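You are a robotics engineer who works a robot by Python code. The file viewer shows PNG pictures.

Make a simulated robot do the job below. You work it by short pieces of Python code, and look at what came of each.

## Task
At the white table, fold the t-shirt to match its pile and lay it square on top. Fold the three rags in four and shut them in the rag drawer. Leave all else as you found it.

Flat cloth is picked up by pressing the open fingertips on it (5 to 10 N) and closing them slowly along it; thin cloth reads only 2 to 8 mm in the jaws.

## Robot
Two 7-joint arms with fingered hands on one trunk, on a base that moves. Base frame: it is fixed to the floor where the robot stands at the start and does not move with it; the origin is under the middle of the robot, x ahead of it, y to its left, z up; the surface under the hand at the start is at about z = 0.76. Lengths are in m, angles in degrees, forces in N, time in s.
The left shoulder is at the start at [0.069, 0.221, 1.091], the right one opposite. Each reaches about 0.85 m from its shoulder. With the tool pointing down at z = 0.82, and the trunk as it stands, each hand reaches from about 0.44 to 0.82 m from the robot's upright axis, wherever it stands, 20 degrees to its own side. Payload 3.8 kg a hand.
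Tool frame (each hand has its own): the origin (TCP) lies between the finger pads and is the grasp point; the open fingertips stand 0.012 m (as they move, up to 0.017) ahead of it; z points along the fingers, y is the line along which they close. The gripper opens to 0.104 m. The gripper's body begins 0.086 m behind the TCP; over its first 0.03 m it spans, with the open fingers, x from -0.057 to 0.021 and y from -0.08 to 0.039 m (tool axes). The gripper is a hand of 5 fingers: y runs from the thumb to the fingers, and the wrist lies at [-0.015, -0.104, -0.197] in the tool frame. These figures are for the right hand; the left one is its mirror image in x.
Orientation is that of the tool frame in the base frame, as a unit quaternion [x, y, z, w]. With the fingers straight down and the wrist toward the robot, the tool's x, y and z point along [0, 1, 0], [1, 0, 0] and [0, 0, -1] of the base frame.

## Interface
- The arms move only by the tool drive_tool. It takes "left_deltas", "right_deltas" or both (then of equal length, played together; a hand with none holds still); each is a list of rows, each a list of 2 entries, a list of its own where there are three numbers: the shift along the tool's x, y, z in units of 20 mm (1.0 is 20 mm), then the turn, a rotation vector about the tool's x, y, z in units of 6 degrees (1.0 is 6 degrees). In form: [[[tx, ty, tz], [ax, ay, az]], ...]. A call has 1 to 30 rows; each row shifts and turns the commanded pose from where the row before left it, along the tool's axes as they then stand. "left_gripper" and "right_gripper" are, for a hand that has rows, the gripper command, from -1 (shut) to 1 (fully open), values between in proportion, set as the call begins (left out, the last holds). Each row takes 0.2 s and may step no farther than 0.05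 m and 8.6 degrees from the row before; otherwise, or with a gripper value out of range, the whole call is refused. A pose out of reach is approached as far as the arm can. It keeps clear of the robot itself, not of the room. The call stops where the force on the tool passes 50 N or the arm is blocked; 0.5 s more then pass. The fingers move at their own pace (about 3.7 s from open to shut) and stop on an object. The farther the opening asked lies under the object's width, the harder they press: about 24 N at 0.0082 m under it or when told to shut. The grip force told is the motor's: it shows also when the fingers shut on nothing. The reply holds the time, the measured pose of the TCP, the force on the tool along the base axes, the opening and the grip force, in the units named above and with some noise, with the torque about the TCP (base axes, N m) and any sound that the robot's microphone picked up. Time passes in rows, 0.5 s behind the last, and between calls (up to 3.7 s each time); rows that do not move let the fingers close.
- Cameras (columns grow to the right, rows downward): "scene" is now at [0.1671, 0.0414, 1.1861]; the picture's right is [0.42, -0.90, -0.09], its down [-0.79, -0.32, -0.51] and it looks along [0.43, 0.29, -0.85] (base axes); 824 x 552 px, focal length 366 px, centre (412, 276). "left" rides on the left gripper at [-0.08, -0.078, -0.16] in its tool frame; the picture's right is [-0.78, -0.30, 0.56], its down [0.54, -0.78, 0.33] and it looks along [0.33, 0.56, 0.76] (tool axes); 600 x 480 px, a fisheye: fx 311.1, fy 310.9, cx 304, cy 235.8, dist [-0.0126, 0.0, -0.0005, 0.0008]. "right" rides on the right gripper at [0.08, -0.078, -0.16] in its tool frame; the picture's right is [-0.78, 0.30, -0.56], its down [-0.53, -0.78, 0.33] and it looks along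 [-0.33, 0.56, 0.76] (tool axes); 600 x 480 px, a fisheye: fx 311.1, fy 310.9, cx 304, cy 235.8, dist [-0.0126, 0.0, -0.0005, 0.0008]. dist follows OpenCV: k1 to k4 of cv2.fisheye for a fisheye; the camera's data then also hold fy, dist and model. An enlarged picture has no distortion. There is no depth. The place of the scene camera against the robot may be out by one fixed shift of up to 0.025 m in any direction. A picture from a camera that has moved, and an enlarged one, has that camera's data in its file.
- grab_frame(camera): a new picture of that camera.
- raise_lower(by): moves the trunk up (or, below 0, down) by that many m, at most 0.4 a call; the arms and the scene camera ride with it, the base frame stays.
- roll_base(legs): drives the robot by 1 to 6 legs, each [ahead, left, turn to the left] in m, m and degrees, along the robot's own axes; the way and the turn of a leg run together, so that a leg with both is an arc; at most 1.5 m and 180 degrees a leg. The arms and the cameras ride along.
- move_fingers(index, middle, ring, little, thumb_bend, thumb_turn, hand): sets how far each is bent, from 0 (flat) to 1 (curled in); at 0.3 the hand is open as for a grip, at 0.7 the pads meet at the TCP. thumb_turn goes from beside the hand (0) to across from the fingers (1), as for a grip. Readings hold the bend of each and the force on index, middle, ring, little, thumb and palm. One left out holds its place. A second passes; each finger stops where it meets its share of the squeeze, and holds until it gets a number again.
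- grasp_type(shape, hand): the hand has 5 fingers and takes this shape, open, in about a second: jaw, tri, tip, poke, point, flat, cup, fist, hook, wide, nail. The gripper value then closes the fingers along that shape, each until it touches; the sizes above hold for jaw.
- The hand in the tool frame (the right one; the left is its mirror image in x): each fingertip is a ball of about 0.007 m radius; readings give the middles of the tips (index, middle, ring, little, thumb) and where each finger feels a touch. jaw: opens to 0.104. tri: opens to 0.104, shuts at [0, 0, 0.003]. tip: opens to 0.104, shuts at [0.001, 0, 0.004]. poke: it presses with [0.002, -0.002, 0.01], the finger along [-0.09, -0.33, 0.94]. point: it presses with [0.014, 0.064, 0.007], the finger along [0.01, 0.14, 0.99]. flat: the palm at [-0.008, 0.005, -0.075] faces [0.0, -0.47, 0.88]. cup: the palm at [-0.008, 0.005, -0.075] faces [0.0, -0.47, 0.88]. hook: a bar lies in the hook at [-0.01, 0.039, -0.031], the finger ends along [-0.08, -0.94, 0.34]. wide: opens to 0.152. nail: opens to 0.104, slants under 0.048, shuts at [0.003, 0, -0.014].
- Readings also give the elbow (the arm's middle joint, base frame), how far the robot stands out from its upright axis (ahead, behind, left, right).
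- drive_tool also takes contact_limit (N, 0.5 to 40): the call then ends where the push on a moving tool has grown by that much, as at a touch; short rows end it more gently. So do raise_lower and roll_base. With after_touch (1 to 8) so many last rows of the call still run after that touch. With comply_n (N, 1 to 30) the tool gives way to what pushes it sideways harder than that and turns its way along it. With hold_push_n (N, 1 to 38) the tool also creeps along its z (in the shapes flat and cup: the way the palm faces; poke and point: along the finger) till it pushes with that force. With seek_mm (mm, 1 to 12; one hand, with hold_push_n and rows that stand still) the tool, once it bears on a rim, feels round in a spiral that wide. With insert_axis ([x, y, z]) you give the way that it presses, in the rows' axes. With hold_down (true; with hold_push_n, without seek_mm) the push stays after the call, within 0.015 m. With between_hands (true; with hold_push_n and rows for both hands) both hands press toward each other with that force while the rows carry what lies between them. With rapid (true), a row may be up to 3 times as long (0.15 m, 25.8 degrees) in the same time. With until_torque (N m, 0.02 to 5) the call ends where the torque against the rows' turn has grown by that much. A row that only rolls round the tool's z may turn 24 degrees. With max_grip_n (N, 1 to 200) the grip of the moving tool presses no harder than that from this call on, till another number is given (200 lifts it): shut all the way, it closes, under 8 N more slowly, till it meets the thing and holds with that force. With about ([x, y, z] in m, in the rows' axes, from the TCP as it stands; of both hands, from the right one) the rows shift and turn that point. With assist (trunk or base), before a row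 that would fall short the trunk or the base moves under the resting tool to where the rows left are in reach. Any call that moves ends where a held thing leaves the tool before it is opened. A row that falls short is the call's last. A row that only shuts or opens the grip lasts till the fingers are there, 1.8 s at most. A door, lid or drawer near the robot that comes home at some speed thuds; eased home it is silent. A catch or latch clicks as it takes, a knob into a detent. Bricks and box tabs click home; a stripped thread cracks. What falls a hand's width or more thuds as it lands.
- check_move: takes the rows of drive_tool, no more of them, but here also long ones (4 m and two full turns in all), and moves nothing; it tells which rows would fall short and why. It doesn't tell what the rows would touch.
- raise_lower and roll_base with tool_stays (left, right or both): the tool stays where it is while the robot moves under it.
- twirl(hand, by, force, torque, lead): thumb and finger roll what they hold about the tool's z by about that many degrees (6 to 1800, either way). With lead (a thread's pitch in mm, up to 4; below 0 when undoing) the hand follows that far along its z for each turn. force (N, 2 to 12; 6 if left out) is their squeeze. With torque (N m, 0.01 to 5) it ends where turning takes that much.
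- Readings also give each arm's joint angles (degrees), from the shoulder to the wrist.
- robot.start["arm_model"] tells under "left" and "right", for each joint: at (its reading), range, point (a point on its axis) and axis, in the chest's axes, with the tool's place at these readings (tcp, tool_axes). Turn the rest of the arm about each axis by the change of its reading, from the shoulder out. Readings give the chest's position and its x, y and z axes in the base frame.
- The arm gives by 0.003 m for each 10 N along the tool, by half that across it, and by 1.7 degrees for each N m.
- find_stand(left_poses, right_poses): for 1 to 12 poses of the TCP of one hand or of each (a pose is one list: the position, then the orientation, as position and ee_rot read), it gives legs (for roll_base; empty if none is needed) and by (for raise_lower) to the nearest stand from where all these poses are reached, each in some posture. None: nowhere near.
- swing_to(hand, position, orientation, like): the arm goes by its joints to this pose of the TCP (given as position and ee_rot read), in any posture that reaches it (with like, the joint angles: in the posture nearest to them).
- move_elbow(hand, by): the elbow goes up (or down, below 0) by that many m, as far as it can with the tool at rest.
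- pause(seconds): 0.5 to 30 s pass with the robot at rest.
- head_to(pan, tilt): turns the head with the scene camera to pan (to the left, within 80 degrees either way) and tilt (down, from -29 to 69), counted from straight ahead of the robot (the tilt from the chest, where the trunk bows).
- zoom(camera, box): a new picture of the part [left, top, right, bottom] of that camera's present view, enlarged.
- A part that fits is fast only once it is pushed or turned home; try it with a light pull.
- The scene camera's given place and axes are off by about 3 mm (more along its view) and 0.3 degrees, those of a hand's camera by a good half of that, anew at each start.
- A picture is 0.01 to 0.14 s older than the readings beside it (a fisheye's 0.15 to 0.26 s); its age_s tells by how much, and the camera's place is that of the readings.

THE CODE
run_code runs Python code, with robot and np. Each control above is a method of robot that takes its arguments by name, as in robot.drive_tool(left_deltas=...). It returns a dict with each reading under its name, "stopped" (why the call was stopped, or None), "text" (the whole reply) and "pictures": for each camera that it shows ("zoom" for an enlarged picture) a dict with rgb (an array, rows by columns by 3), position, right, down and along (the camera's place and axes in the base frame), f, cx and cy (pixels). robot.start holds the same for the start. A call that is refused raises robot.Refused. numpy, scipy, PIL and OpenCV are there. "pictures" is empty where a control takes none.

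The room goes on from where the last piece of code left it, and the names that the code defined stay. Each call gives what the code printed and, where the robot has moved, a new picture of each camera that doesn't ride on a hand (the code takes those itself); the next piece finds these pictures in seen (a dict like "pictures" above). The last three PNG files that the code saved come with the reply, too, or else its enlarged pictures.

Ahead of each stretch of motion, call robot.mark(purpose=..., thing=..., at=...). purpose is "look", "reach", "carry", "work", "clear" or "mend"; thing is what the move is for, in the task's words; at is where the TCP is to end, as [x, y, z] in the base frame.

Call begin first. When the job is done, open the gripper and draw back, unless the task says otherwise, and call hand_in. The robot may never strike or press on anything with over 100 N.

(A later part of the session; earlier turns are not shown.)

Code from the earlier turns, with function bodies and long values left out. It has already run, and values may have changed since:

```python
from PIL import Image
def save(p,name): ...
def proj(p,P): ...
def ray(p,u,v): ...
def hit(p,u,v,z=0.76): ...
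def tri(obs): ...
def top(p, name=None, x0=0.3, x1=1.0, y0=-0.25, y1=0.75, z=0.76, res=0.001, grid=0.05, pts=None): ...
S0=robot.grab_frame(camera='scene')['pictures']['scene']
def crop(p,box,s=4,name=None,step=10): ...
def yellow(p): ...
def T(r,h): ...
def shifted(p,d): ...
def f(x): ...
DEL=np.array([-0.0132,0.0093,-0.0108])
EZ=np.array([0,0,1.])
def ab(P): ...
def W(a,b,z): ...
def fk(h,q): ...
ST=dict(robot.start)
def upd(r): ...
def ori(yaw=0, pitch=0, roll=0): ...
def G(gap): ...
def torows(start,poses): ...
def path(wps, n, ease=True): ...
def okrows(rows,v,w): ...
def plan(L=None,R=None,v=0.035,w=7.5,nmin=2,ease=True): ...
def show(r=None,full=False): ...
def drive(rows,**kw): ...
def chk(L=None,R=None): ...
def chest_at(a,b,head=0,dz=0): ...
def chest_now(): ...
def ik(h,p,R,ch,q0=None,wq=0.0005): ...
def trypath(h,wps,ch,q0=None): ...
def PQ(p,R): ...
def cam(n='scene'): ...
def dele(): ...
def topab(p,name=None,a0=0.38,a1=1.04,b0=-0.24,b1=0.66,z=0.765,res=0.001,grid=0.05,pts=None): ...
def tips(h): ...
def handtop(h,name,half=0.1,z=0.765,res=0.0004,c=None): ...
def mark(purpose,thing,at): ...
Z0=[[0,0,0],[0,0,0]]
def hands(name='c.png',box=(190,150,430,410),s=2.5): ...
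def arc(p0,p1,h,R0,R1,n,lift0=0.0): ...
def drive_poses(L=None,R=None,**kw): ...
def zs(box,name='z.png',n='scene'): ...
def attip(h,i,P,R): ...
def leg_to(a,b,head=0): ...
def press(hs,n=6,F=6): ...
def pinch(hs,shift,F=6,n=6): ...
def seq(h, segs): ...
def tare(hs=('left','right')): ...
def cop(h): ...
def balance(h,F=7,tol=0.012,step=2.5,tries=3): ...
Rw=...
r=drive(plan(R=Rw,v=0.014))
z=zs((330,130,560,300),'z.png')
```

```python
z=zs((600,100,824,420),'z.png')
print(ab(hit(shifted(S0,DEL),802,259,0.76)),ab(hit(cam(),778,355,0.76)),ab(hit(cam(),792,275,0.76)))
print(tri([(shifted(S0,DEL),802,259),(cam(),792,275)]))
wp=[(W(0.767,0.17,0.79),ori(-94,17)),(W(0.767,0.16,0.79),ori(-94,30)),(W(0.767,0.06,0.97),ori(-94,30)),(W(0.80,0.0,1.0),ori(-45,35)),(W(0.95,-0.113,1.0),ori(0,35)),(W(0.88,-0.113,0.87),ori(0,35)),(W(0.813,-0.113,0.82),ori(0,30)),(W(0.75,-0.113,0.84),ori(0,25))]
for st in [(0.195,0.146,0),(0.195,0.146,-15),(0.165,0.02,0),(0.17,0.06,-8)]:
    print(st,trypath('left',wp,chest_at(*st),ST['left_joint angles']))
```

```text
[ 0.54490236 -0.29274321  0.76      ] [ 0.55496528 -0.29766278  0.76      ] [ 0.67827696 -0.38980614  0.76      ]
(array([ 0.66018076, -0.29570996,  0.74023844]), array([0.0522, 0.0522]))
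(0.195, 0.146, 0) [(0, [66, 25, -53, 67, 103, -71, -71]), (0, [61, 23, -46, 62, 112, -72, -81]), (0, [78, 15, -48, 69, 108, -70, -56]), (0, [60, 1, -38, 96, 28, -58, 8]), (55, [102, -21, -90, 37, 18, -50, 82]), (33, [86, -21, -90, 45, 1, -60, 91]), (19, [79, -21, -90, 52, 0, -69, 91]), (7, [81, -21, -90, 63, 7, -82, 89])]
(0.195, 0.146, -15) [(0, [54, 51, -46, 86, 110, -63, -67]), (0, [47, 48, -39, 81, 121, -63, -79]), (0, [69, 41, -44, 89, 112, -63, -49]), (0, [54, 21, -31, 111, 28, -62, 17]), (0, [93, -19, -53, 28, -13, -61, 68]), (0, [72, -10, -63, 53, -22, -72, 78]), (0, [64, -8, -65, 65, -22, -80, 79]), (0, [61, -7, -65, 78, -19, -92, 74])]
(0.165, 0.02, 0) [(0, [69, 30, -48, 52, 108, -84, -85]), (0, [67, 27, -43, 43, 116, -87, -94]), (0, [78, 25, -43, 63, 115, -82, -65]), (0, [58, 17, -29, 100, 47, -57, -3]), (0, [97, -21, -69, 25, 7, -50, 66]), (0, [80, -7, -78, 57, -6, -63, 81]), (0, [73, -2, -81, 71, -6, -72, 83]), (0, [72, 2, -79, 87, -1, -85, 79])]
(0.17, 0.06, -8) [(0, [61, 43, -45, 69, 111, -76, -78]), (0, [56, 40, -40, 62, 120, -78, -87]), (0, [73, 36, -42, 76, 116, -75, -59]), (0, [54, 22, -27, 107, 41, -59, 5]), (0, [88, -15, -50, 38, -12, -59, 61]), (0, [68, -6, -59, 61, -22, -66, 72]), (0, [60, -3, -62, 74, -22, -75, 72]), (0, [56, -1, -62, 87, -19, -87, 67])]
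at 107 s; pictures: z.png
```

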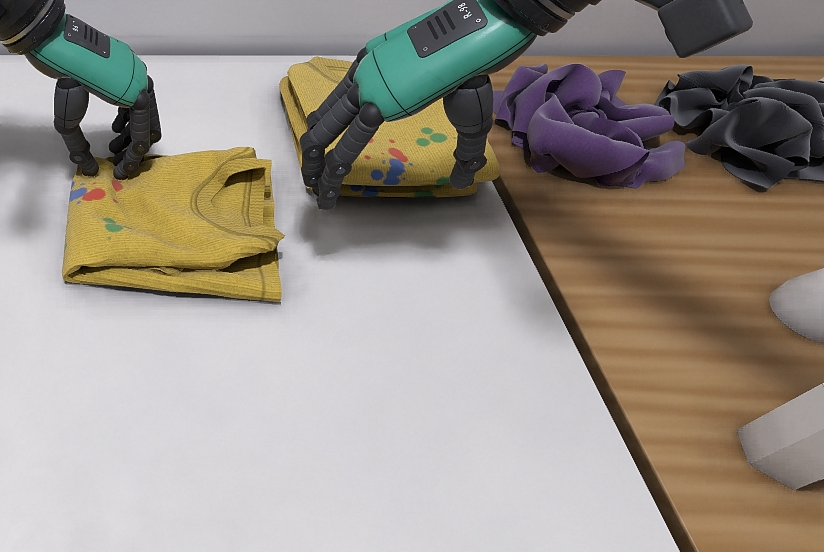

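```python
ch=chest_at(0.19,0.09,-12)
print(trypath('left',wp,ch,ST['left_joint angles']))
for P,R in [(W(0.55,-0.22,0.98),ori(30,25)),(W(0.52,-0.2,0.95),ori(45,10)),(W(0.58,-0.15,0.95),ori(40,15))]:
    for c in (chest_now(),ch):
        q,e,el=ik('right',P,R,c,ST['right_joint angles']); print(np.round(q),round(e,4),np.round(ab(el),3))
q=ST['left_joint angles']
for P,R in wp:
    q,e,el=ik('left',P,R,ch,q); pts=[ab(ch[0]+ch[1]@x) for x in fk('left',q)[2]]; print(np.round(pts[3],2),np.round(pts[5],2),np.round(ab(P+R.apply([-0.08,-0.078,-0.16])),2))
Rp=cam('right'); save(Rp,'r.png')
```

```text
[(0, [55, 51, -45, 81, 113, -69, -73]), (0, [49, 48, -39, 75, 123, -70, -84]), (0, [69, 43, -42, 86, 116, -68, -54]), (0, [52, 25, -27, 113, 36, -61, 12]), (0, [85, -11, -49, 46, -15, -65, 61]), (0, [66, -5, -58, 65, -25, -71, 72]), (0, [58, -3, -61, 76, -25, -79, 73]), (0, [55, -2, -61, 88, -23, -91, 68])]
[110. 135. -89. 137. 126. -45. -40.] 0.0 [ 0.078 -0.305  1.065]
[101. 109. -84. 141. 111. -33. -19.] 0.0 [ 0.085 -0.406  1.095]
[106. 128. -85. 136. 124. -60. -43.] 0.0 [ 0.108 -0.327  1.083]
[100. 101. -81. 138. 114. -51. -25.] 0.0 [ 0.126 -0.422  1.096]
[102. 117. -85. 138. 114. -44. -27.] 0.0 [ 0.158 -0.352  1.094]
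[ 97.  87. -80. 136.  97. -42.  -4.] 0.0 [ 0.195 -0.434  1.092]
[0.5  0.47 0.96] [0.79 0.33 0.95] [0.7  0.3  0.92]
[0.49 0.46 0.94] [0.8  0.35 0.91] [0.7  0.31 0.89]
[0.54 0.43 0.99] [0.8  0.25 1.09] [0.7  0.21 1.07]
[0.52 0.36 0.9 ] [0.67 0.15 1.1 ] [0.63 0.05 1.09]
[0.56 0.16 1.03] [ 0.75 -0.1   1.1 ] [ 0.79 -0.19  1.09]
[0.53 0.19 0.93] [ 0.68 -0.1   0.97] [ 0.72 -0.19  0.96]
[0.51 0.21 0.9 ] [ 0.62 -0.1   0.94] [ 0.67 -0.19  0.92]
[0.5  0.21 0.89] [ 0.57 -0.1   0.97] [ 0.61 -0.19  0.95]
at 107 s; pictures: r.png
```

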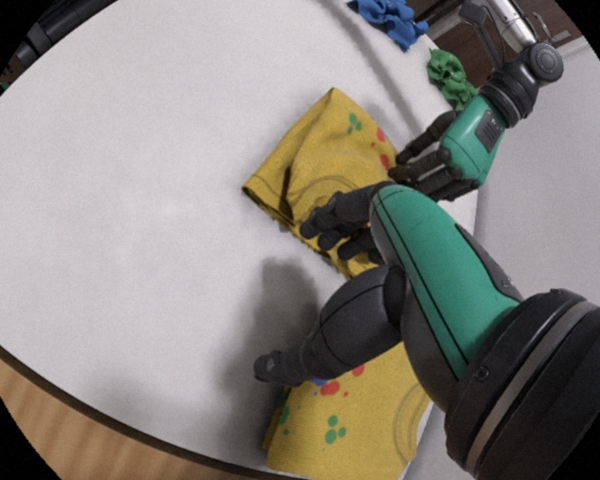

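```python
mark('look','pile',T(ST,'right')[0])
r=upd(robot.head_to(pan=-22,tilt=42))
Sc=cam(); SP3=zs((330,100,530,240),'z.png')
```

```text
at 108 s; pictures: scene, z.png
```

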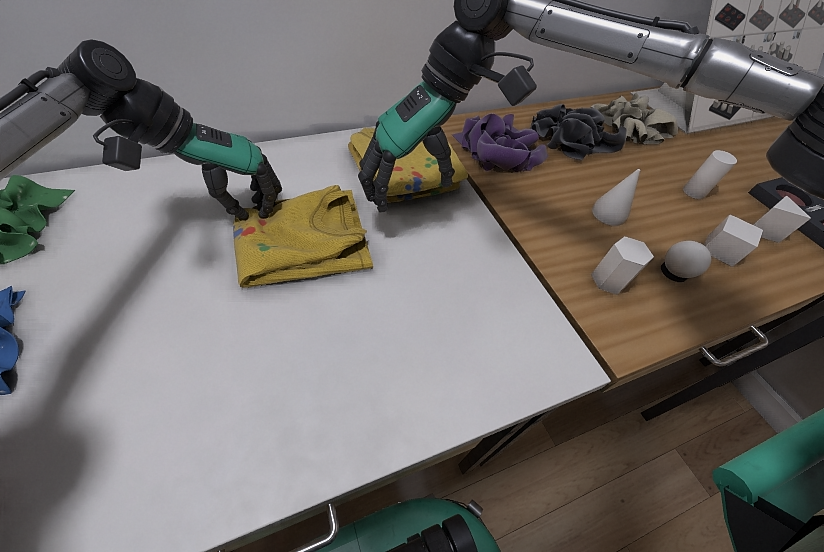

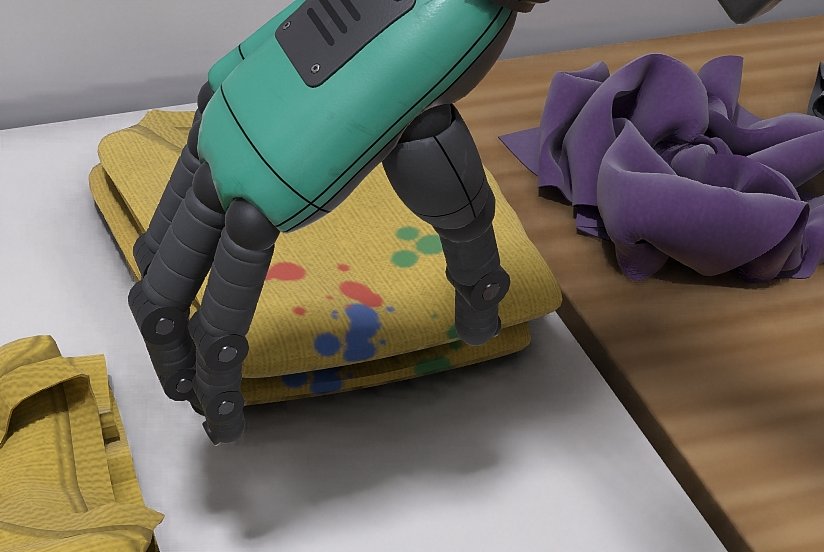

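```python
mark('reach','t-shirt',W(0.768,0.178,0.82))
Lq=seq('left',[([(W(0.821,0.166,0.815),ori(-90,3))],3),([(W(0.79,0.176,0.828),ori(-93,12)),(W(0.768,0.180,0.822),ori(-94,17))],10)])
Rq=seq('right',[([(W(0.715,-0.08,0.91),ori(82,-3))],3),([(W(0.67,-0.2,1.0),ori(62,5)),(W(0.62,-0.36,1.02),ori(40,10))],10)])
c=chk(Lq,Rq)
r=drive_poses(Lq[:3],Rq[:3]); r=drive_poses(Lq[3:],Rq[3:],left_gripper=G(0.045))
print(ST['right_elbow'])
r=upd(robot.roll_base(legs=[leg_to(0.19,0.09,-12)],tool_stays='both')); show(r); print(ab(ST['left_elbow']),ab(ST['right_elbow']))
Lp=handtop('left','a.png',z=0.785,half=0.14,res=0.0005,c=(0.768,0.12)); Rp=cam('right'); save(Rp,'r.png')
z=zs((150,110,450,330),'z.png')
```

```text
every row is in reach
left fingertips at the last pose, as now bent (base frame): [[0.744, 0.232, 0.822], [0.76, 0.233, 0.822], [0.777, 0.239, 0.824], [0.792, 0.241, 0.836], [0.749, 0.259, 0.814]]
right fingertips at the last pose, as now bent (base frame): [[0.678, -0.267, 1.024], [0.69, -0.278, 1.024], [0.701, -0.29, 1.027], [0.71, -0.303, 1.043], [0.612, -0.34, 1.007]]
[0.2529, -0.3468, 1.0992]
left ab [0.7674 0.1808 0.8216] rot [-13.1 -13.9  93.1] F [0.0, -0.4, 0.5] gap 0.045 gf 0.1 ff [0.1, 0.0, 0.0, 0.0, 0.0, 0.0] q [55.6, 52.6, -41.2, 82.5, 112.9, -72.7, -70.8]
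right ab [ 0.6199 -0.3595  1.0193] rot [ -9.3   3.6 -39.8] F [0.1, 0.5, 0.0] gap 0.0857 gf 0.1 ff [0.0, 0.0, 0.0, 0.0, 0.1, 0.0] q [100.5, 83.4, -71.4, 96.6, 120.8, -70.0, -39.1]
t 114.4 base [0.1808, 0.1026, -6.8] chest [0.2099, 0.0984, 1.0987]
[0.49217166 0.47270319 0.967     ] [ 0.21162138 -0.43811116  1.0988    ]
at 114 s; pictures: scene, a.png, r.png, z.png
```

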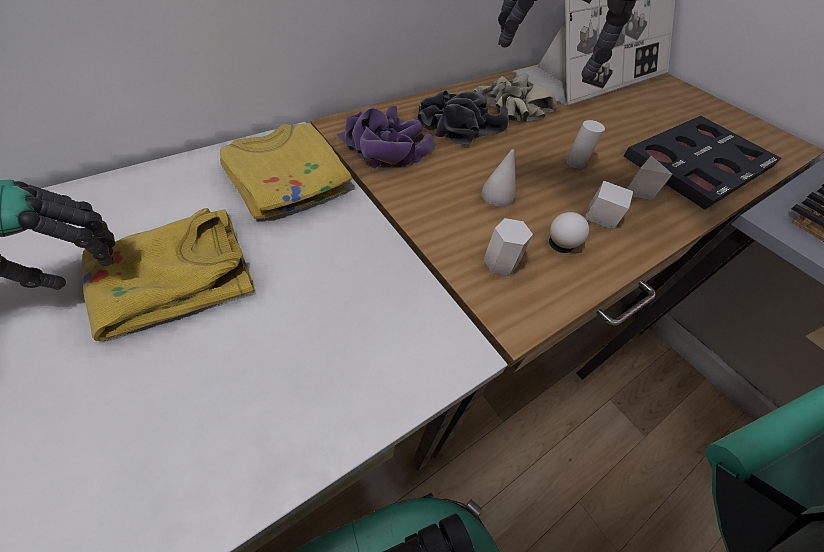

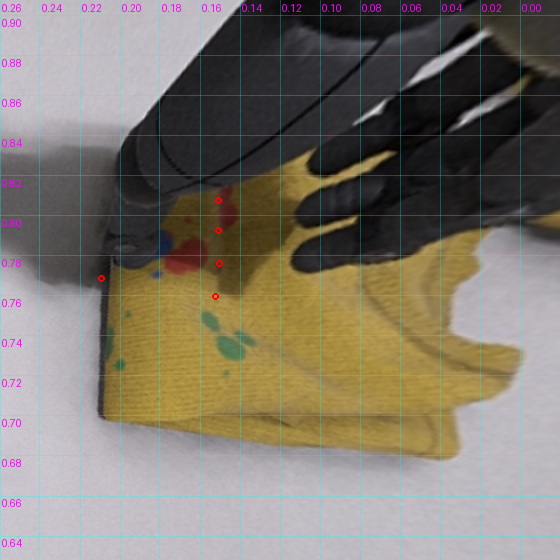

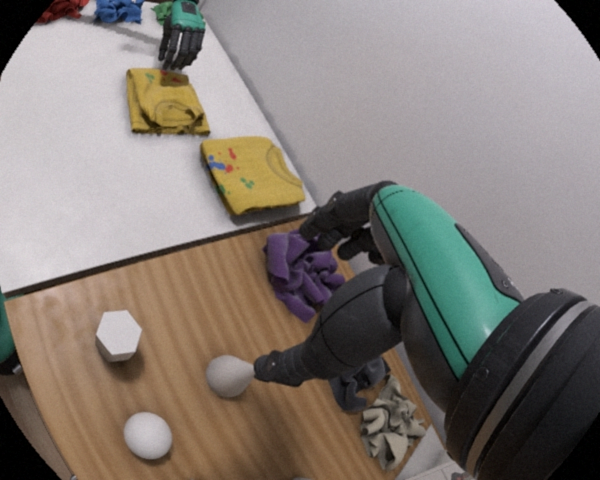

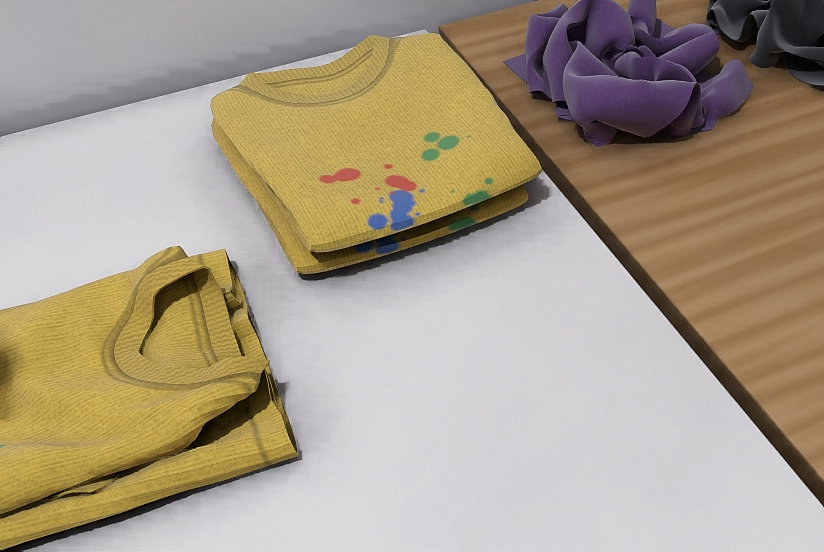

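```python
SA=zs((200,105,370,230),'z1.png'); RA=zs((110,50,320,230),'z2.png','right'); SB=zs((60,190,280,350),'z3.png')
```

```text
at 114 s; pictures: z1.png, z2.png, z3.png
```

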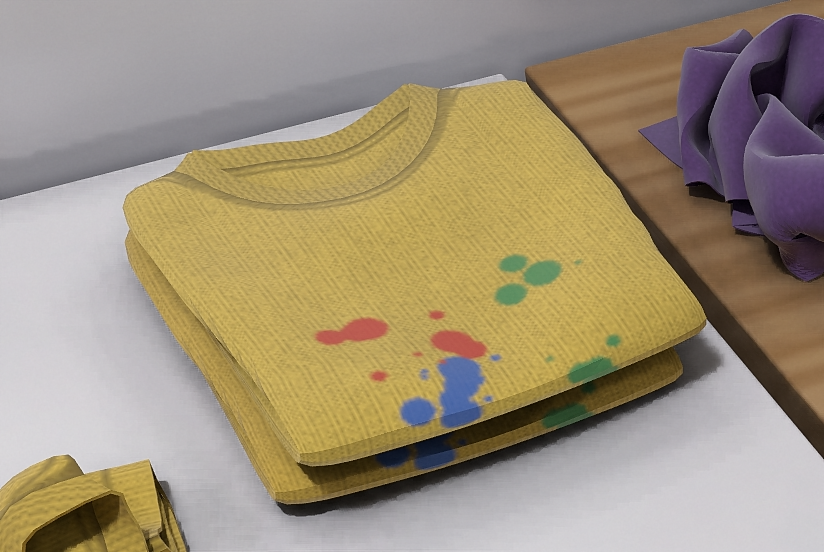

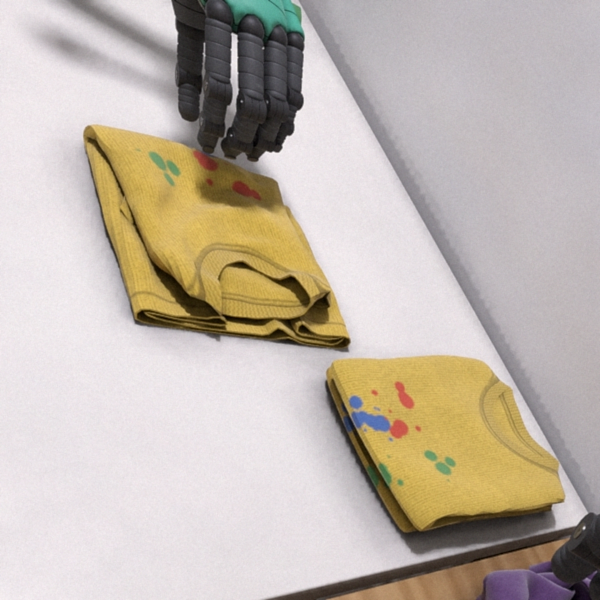

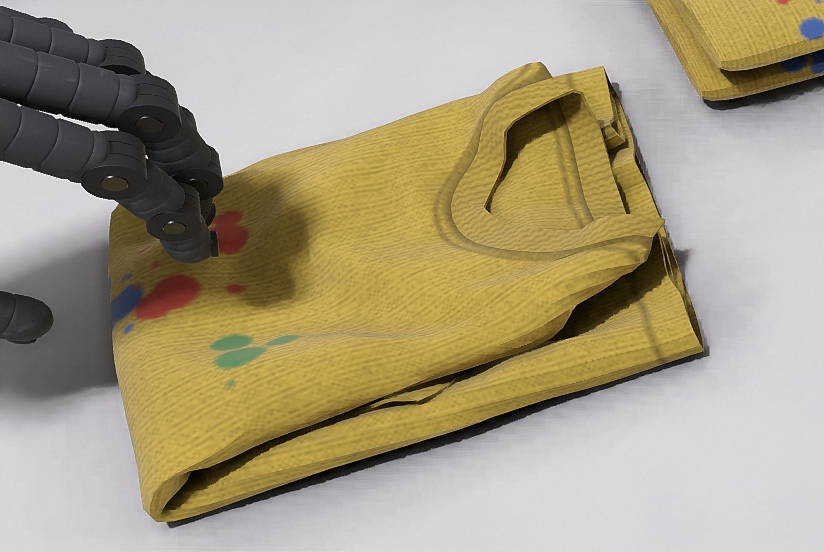

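```python
for nm,o in dict(g1=[(SA,542,273),(RA,443,468)],g2=[(SA,511,294),(RA,431,455)],r1=[(SA,378,376),(RA,375,392)],r2=[(SA,437,315),(RA,418,429)],colR=[(SA,410,84),(RA,559,461)],colL=[(SA,192,151),(RA,511,385)],tabcorner=[(SA,501,74),(RA,594,524)],
   pk_r=[(SB,236,289),(RA,209,182)],pk_g=[(SB,232,343),(RA,172,168)],pk_g3=[(SB,284,340),(RA,169,180)],pk_colN=[(SB,664,222),(RA,221,313)],pk_hemN=[(SB,704,352),(RA,137,322)],pk_hemF=[(SB,606,69),(RA,349,340)]).items():
    X,e=tri(o); print(nm,np.round(ab(X),4),e)
I1=topab(SA,None,0.75,1.03,-0.24,0.02,z=0.796,res=0.0005,grid=0.02); I2=topab(RA,None,0.75,1.03,-0.24,0.02,z=0.796,res=0.0005,grid=0.02)
Image.fromarray(np.hstack([np.array(I1),np.array(I2)])).save('a.png')
I1=topab(SB,None,0.64,0.90,-0.02,0.24,z=0.778,res=0.0005,grid=0.02); I2=topab(RA,None,0.64,0.90,-0.02,0.24,z=0.778,res=0.0005,grid=0.02)
Image.fromarray(np.hstack([np.array(I1),np.array(I2)])).save('b.png')
```

```text
g1 [ 0.8367 -0.1465  0.7979] [0.0021 0.0021]
g2 [ 0.8331 -0.1323  0.796 ] [0.002 0.002]
r1 [ 0.8067 -0.0725  0.8005] [0.002 0.002]
r2 [ 0.8361 -0.1047  0.794 ] [0.0023 0.0023]
colR [ 0.979  -0.1515  0.7965] [0.0018 0.0018]
colL [ 0.9722 -0.0597  0.7959] [0.0016 0.0016]
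tabcorner [ 1.0311 -0.2086  0.7578] [0.0029 0.0029]
pk_r [0.7635 0.1532 0.7863] [0.0024 0.0024]
pk_g [0.7365 0.1576 0.7881] [0.0026 0.0026]
pk_g3 [0.7292 0.1424 0.7882] [0.0025 0.0025]
pk_colN [0.7216 0.0116 0.7853] [0.0021 0.0021]
pk_hemN [0.6721 0.019  0.7621] [0.0022 0.0022]
pk_hemF [0.8304 0.0046 0.7744] [0.0022 0.0022]
at 114 s; pictures: a.png, b.png
```

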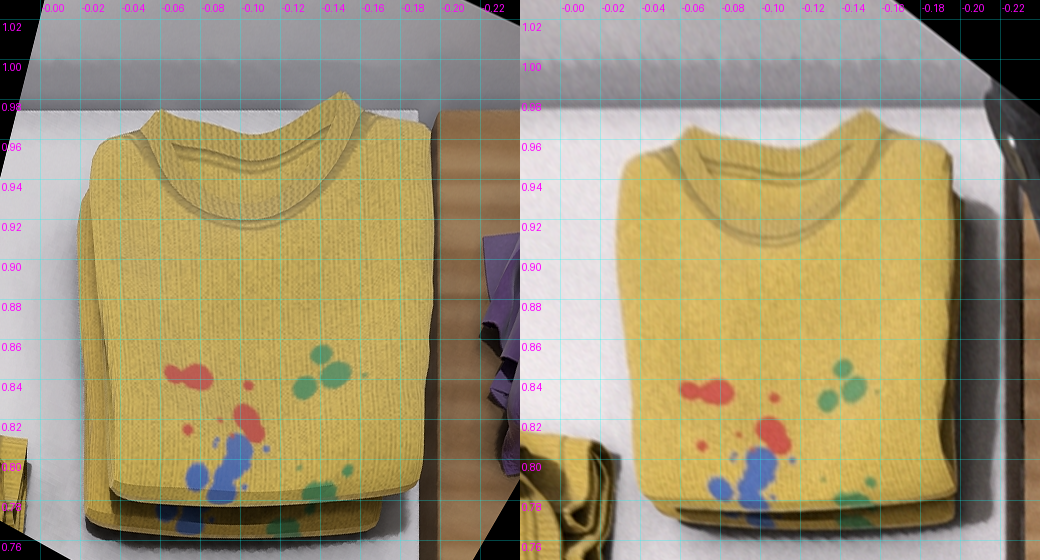

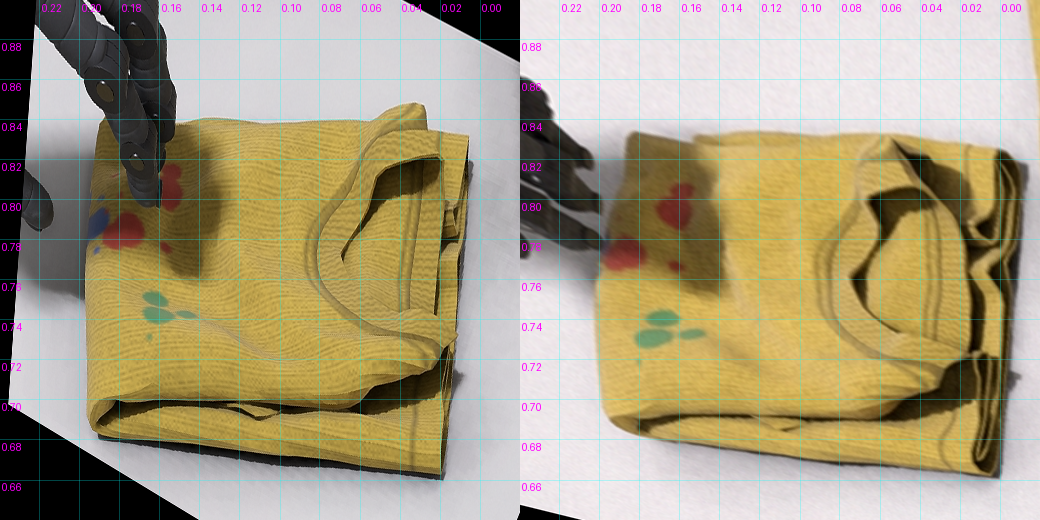

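```python
mark('reach','t-shirt',W(0.770,0.188,0.783))
r=drive(plan(L=[(W(0.770,0.189,0.81),ori(-94,17)),(W(0.770,0.189,0.793),ori(-94,17))],v=0.012))
tare()
r=drive(dict(left_deltas=torows(T(ST,'left'),[(T(ST,'left')[0]-EZ*0.002*(i+1),ori(-94,17)) for i in range(7)])),contact_limit=3.0)
show(r); print(cop('left'),np.round([ab(t) for t in tips('left')],4))
z=zs((0,190,220,350),'z3.png'); Lp,Rp=hands(box=(150,100,500,420),s=1.7)
```

```text
STOPPED stopped in row 6 (left hand): the force on the tool changed by as much as was asked; the commanded pose now lies on the row's line, as far along as the tool got
STOPPED stopped in row 6 (left hand): the force on the tool changed by as much as was asked; the commanded pose now lies on the row's line, as far along as the tool got
left ab [0.7702 0.1895 0.7863] rot [-13.  -13.8  93.6] F [-0.2, -0.1, 1.2] gap 0.0452 gf 0.1 ff [0.1, 0.1, 0.1, 0.0, 1.0, 0.1] q [53.3, 50.7, -41.3, 78.0, 112.5, -72.8, -76.2]
right ab [ 0.6196 -0.3597  1.0192] rot [ -9.2   3.7 -39.8] F [-0.1, 0.6, 0.0] gap 0.0857 gf 0.0 ff [0.0, 0.0, 0.1, 0.0, 0.0, 0.0] q [100.5, 83.5, -71.4, 96.6, 120.8, -70.1, -39.1]
t 117.2 base [0.1808, 0.1025, -6.8] chest [0.2097, 0.0983, 1.0987]
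[ 0.0038 -0.0145  0.7945] [[0.7622 0.1611 0.7912]
 [0.7791 0.159  0.7921]
 [0.7952 0.1592 0.7951]
 [0.8102 0.1591 0.8072]
 [0.772  0.2179 0.7741]]
at 117 s; pictures: scene, z3.png, c.png
```

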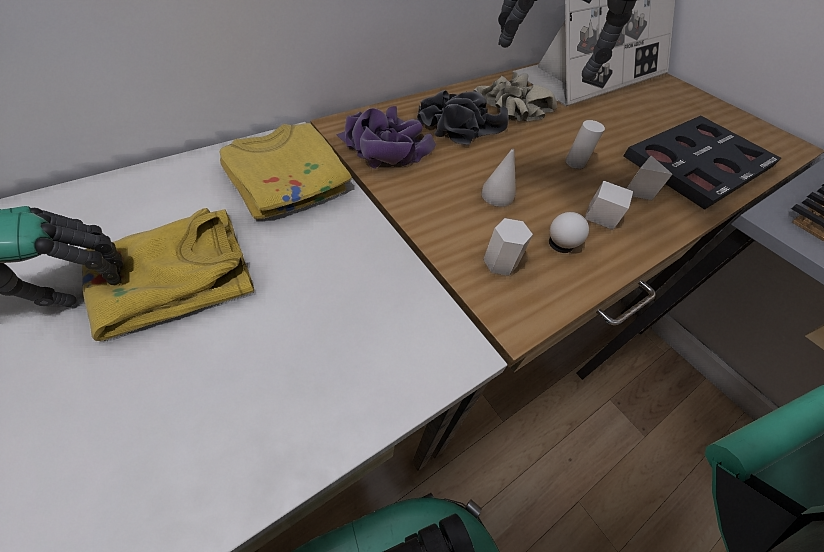

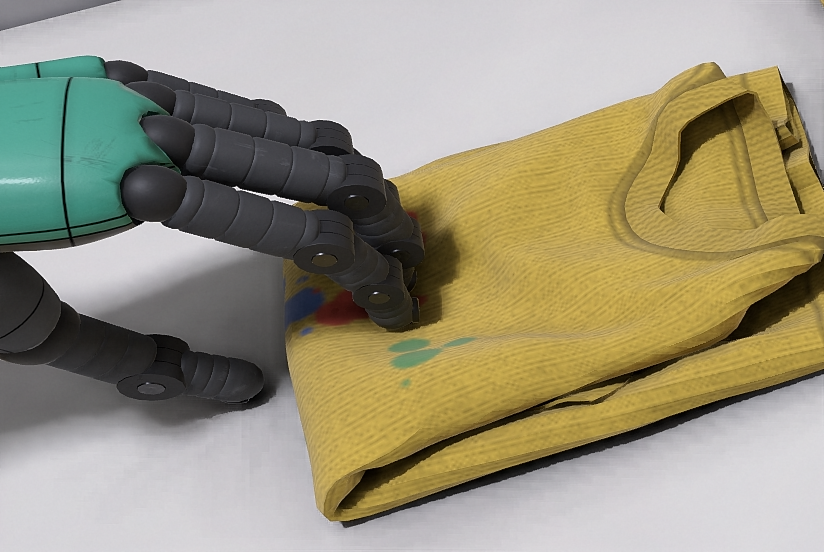

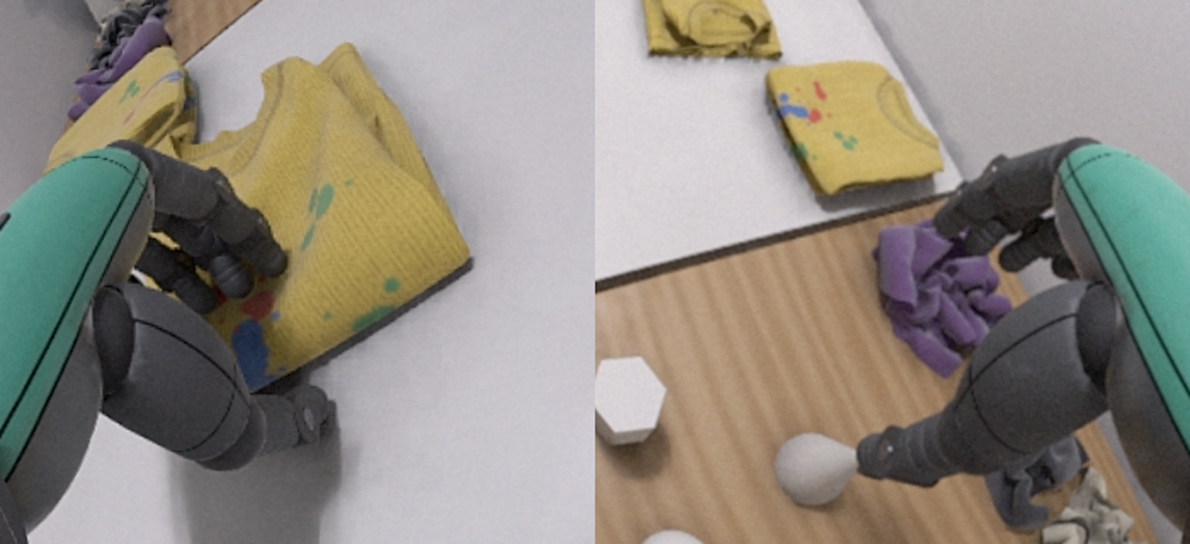

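```python
def pose_for(fing,gap,R):
    return (np.asarray(fing)-R.apply([0.011,gap/2+0.007,0.004]),R)
mark('work','t-shirt',W(0.770,0.17,0.783))
Fp=W(0.7791,0.159,0.790)
ps=[]
for g in (0.038,0.032,0.026,0.022,0.022):
    th=np.degrees(np.arcsin(0.0148/(g+0.014)))+1
    ps.append(pose_for(Fp,g,ori(-94,th)))
r=drive_poses(ps,left_gripper=G(0.022)); show(r); print(cop('left'),np.round([ab(t) for t in tips('left')],4))
z=zs((0,190,220,350),'z3.png'); Lp,Rp=hands(box=(150,100,500,420),s=1.7)
```

```text
left ab [0.7689 0.1777 0.7856] rot [-19.1 -20.6  92.3] F [0.0, 0.0, 0.6] gap 0.0199 gf 6.8 ff [0.0, 0.0, 0.0, 0.1, 0.0, 0.1] q [49.7, 48.6, -37.8, 75.1, 118.4, -72.6, -81.4]
right ab [ 0.6197 -0.3598  1.0192] rot [ -9.2   3.7 -39.8] F [0.1, 0.5, 0.0] gap 0.0857 gf 0.0 ff [0.0, 0.0, 0.0, 0.0, 0.0, 0.0] q [100.5, 83.5, -71.4, 96.6, 120.8, -70.1, -39.1]
t 118.9 base [0.1808, 0.1025, -6.8] chest [0.2099, 0.0982, 1.0987]
[-0.1444  0.0772  0.2647] [[0.7619 0.1651 0.7884]
 [0.7786 0.1627 0.7896]
 [0.7962 0.163  0.7913]
 [0.8109 0.1653 0.8029]
 [0.7686 0.1827 0.7845]]
at 119 s; pictures: scene, z3.png, c.png
```

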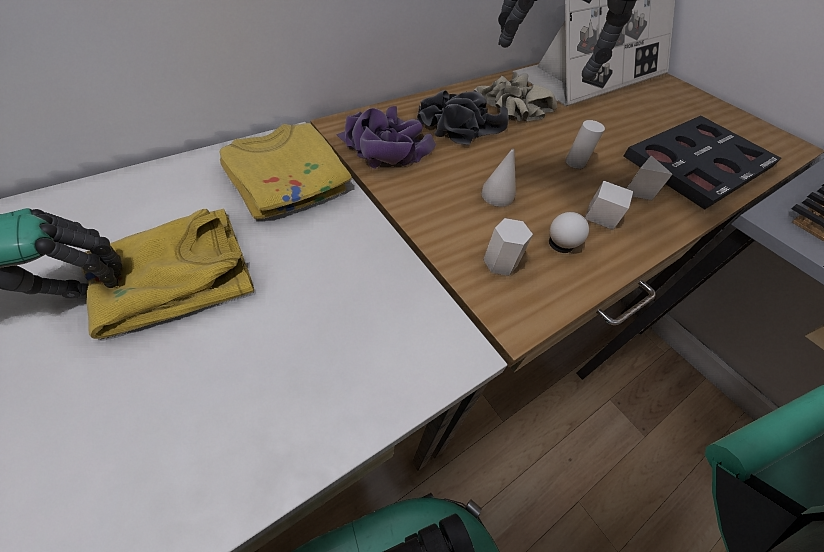

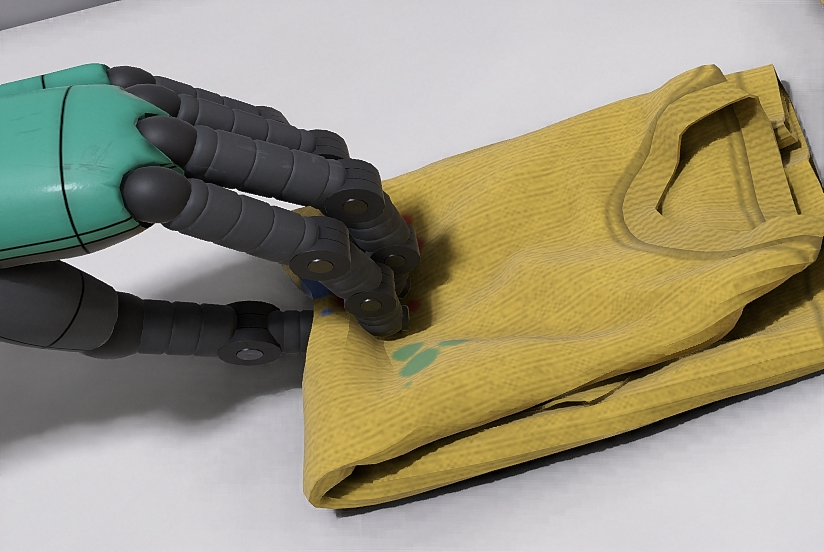

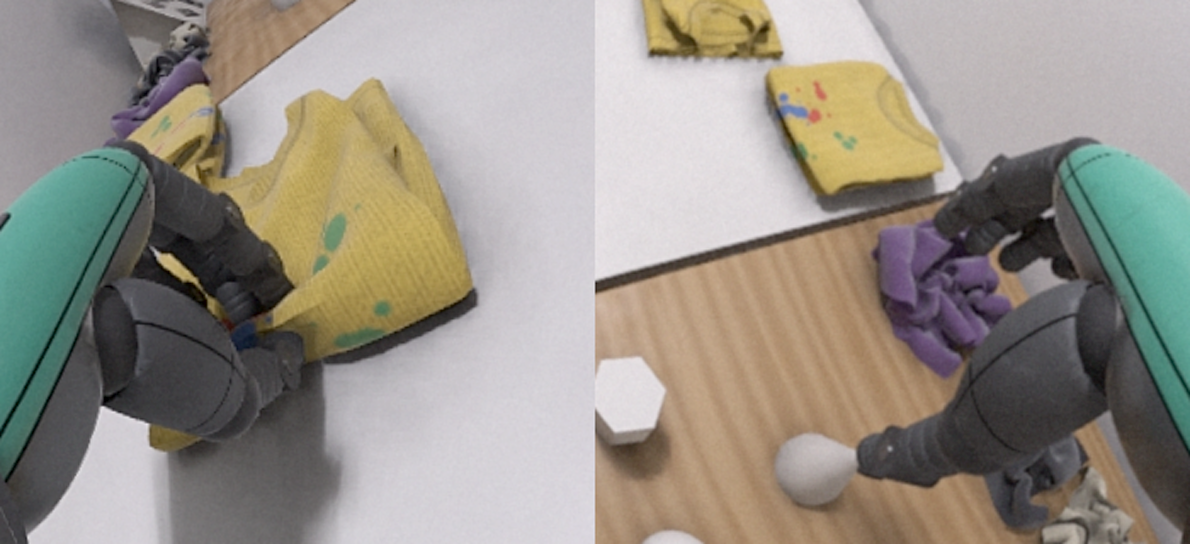

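```python
mark('carry','t-shirt',W(0.768,0.09,1.0))
r=drive(dict(left_deltas=[Z0]*2),left_gripper=-1); show(r)
r=drive(plan(L=[(W(0.768,0.170,0.83),ori(-94,30)),(W(0.767,0.13,0.905),ori(-94,30)),(W(0.768,0.09,0.99),ori(-94,30))],v=0.022)); show(r)
z=zs((20,30,320,330),'z3.png'); RA=zs((60,0,330,230),'z2.png','right');Lp=cam('left'); save(Lp,'l.png')
```

```text
left ab [0.7689 0.1778 0.7857] rot [-19.1 -20.6  92.3] F [0.1, -0.2, 1.0] gap 0.0065 gf 23.7 ff [0.1, 0.0, 0.0, 0.0, 0.0, 0.1] q [49.7, 48.6, -37.8, 75.1, 118.4, -72.6, -81.4]
right ab [ 0.6197 -0.3597  1.0192] rot [ -9.3   3.6 -39.8] F [0.0, 0.5, -0.2] gap 0.0857 gf 0.1 ff [0.0, 0.0, 0.0, 0.0, 0.1, 0.0] q [100.5, 83.5, -71.4, 96.6, 120.8, -70.1, -39.1]
t 120.6 base [0.1808, 0.1025, -6.8] chest [0.2098, 0.0983, 1.0987]
left ab [0.768  0.0905 0.9901] rot [-22.9 -24.4  91.7] F [0.1, 0.2, -0.4] gap 0.0004 gf 24.1 ff [0.0, 0.0, 0.1, 0.1, 0.0, 0.1] q [69.0, 45.1, -37.9, 85.7, 117.6, -72.8, -54.4]
right ab [ 0.6197 -0.3597  1.0192] rot [ -9.3   3.6 -39.8] F [0.1, 1.0, 0.0] gap 0.0857 gf 0.0 ff [0.0, 0.0, 0.0, 0.0, 0.0, 0.0] q [100.5, 83.5, -71.4, 96.6, 120.8, -70.0, -39.2]
t 123.7 base [0.1808, 0.1025, -6.8] chest [0.2096, 0.0983, 1.0992]
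at 125 s; pictures: scene, z3.png, z2.png, l.png
```

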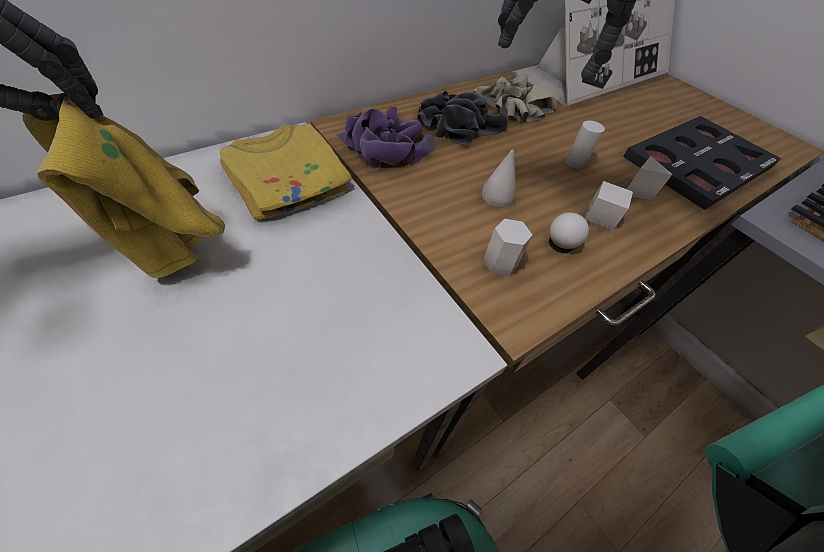

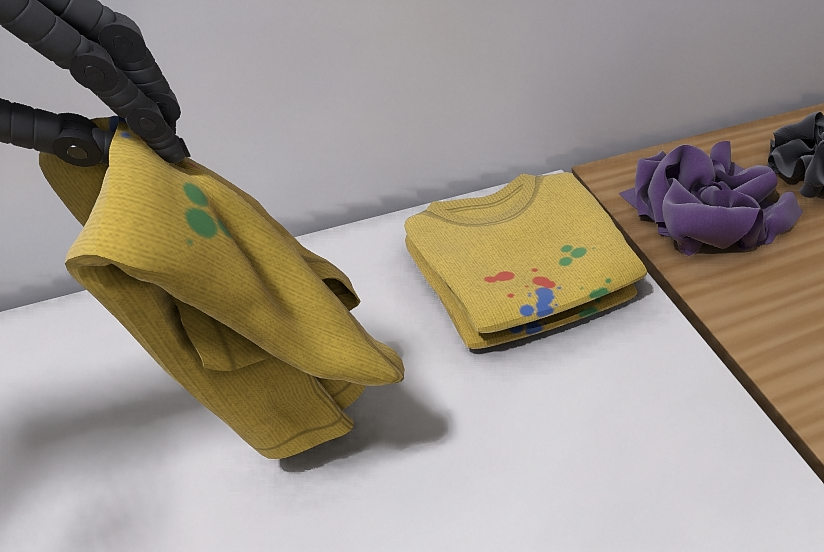

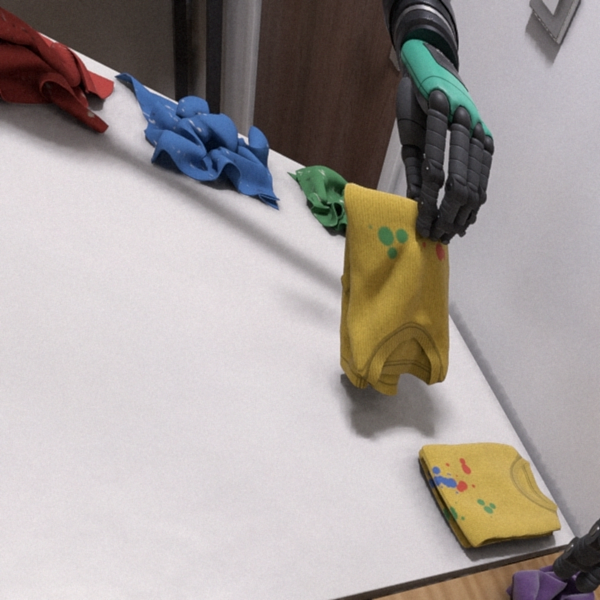

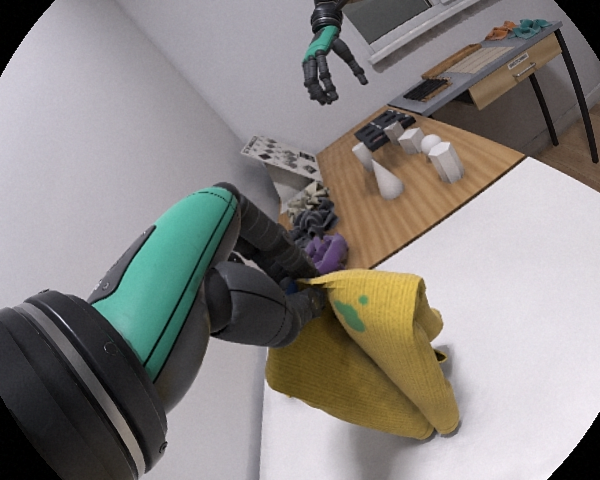

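```python
z=zs((20,30,320,330),'z3.png')
for nm,o in dict(hemN=[(z,278,459),(RA,358,387)],colN=[(z,403,378),(RA,394,394)],creaseN=[(z,66,262),(RA,346,186)],g=[(z,201,222),(RA,386,236)],colF=[(z,359,303),(RA,432,384)]).items():
    X,e=tri(o); print(nm,np.round(ab(X),4),e)
RB=zs((150,50,280,180),'z2.png','right')
LB=zs((230,230,500,470),'z1.png','left')
```

```text
hemN [0.7863 0.1344 0.729 ] [0.0072 0.0072]
colN [0.7641 0.0303 0.8053] [0.0073 0.0073]
creaseN [0.7111 0.1309 0.9688] [0.0037 0.0037]
g [0.7311 0.0795 0.9634] [0.0018 0.0018]
colF [0.8153 0.0342 0.8329] [0.0013 0.0013]
at 128 s; pictures: z3.png, z2.png, z1.png
```

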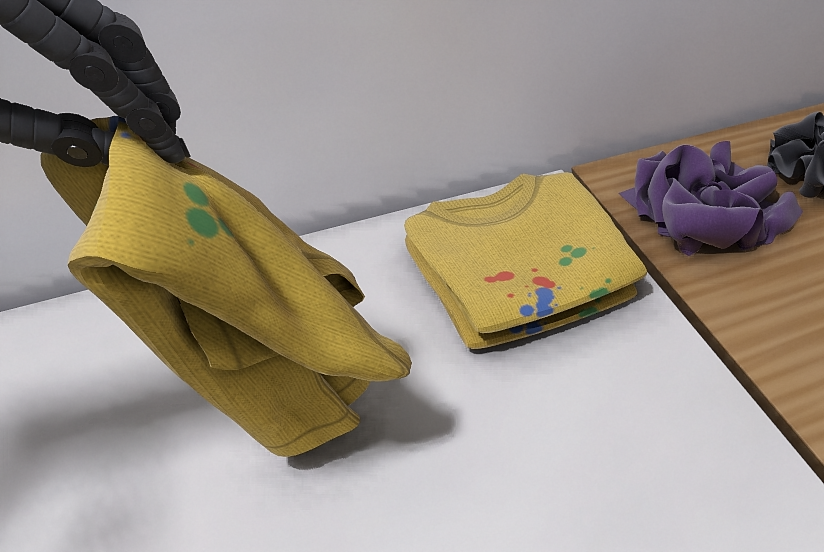

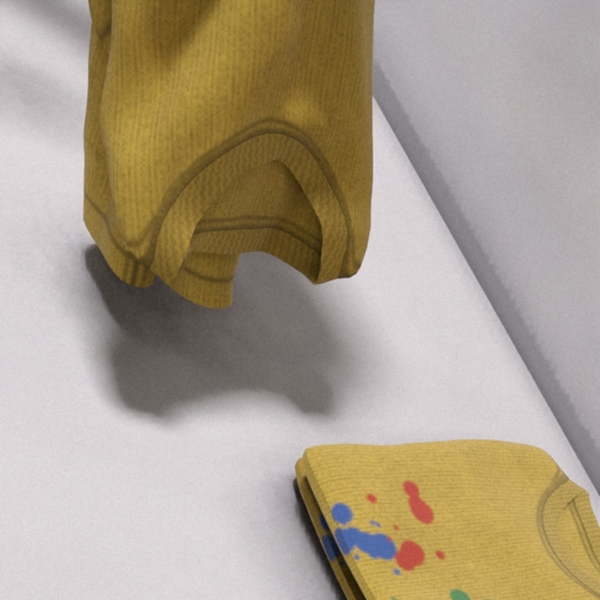

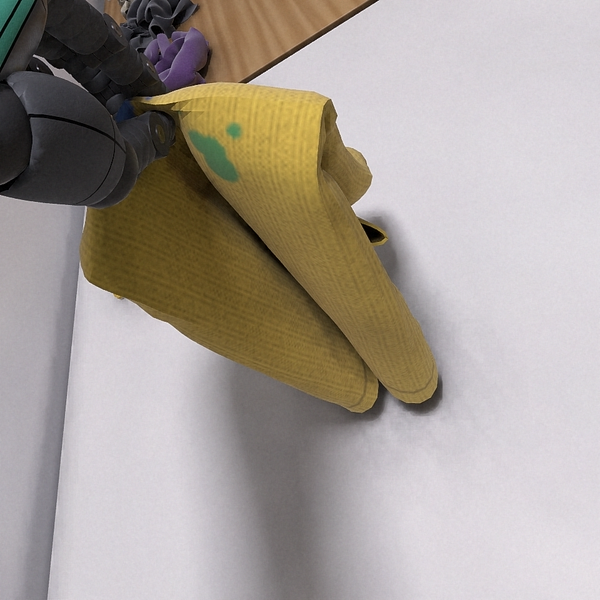

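```python
wp=[(W(0.73,0.10,1.0),ori(-50,15)),(W(0.665,0.11,0.995),ori(0,-8))]
wp2=[(W(0.70,0.11,0.945),ori(0,-15)),(W(0.77,0.11,0.875),ori(0,-20)),(W(0.83,0.11,0.835),ori(0,-22))]
print(trypath('left',wp+wp2+[(W(0.87,0.11,0.79),ori(0,-22))],chest_now(),ST['left_joint angles']))
c=chk(wp+wp2+[(W(0.87,0.11,0.79),ori(0,-22))])
if 'every row' in c['text']:
    mark('mend','t-shirt',wp2[-1][0])
    r=drive(plan(L=wp,v=0.02,w=5.5)); show(r); print(ab(ST['left_elbow']))
    z=zs((20,60,320,360),'z3.png'); RA=zs((40,0,330,230),'z2.png','right');Lp=cam('left'); save(Lp,'l.png')
```

```text
[(0, [65, 54, -34, 121, 69, -71, 15]), (0, [89, 43, -56, 123, 64, -113, 77]), (0, [85, 42, -59, 113, 63, -107, 71]), (0, [82, 38, -63, 94, 60, -97, 59]), (0, [83, 30, -65, 73, 58, -89, 49]), (0, [83, 23, -67, 56, 57, -81, 41])]
every row is in reach
left fingertips at the last pose, as now bent (base frame): [[0.865, 0.183, 0.782], [0.862, 0.197, 0.785], [0.856, 0.213, 0.79], [0.861, 0.228, 0.8], [0.854, 0.185, 0.79]]
left ab [0.6654 0.1096 0.9958] rot [ 7.8 -0.1 -0.1] F [-0.2, -0.2, -0.4] gap 0.0004 gf 23.4 ff [0.0, 0.0, 0.1, 0.0, 0.0, 0.0] q [95.3, 45.2, -61.9, 122.9, 67.9, -109.2, 78.9]
right ab [ 0.6199 -0.3597  1.0193] rot [ -9.3   3.6 -40. ] F [0.1, 0.4, -0.1] gap 0.0857 gf 0.1 ff [0.0, 0.0, 0.1, 0.1, 0.1, 0.1] q [100.6, 83.5, -71.3, 96.6, 120.8, -70.2, -39.0]
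t 132.8 base [0.1808, 0.1025, -6.8] chest [0.2103, 0.0985, 1.0981]
[0.55925088 0.42708326 1.0779    ]
at 134 s; pictures: scene, z3.png, z2.png, l.png
```

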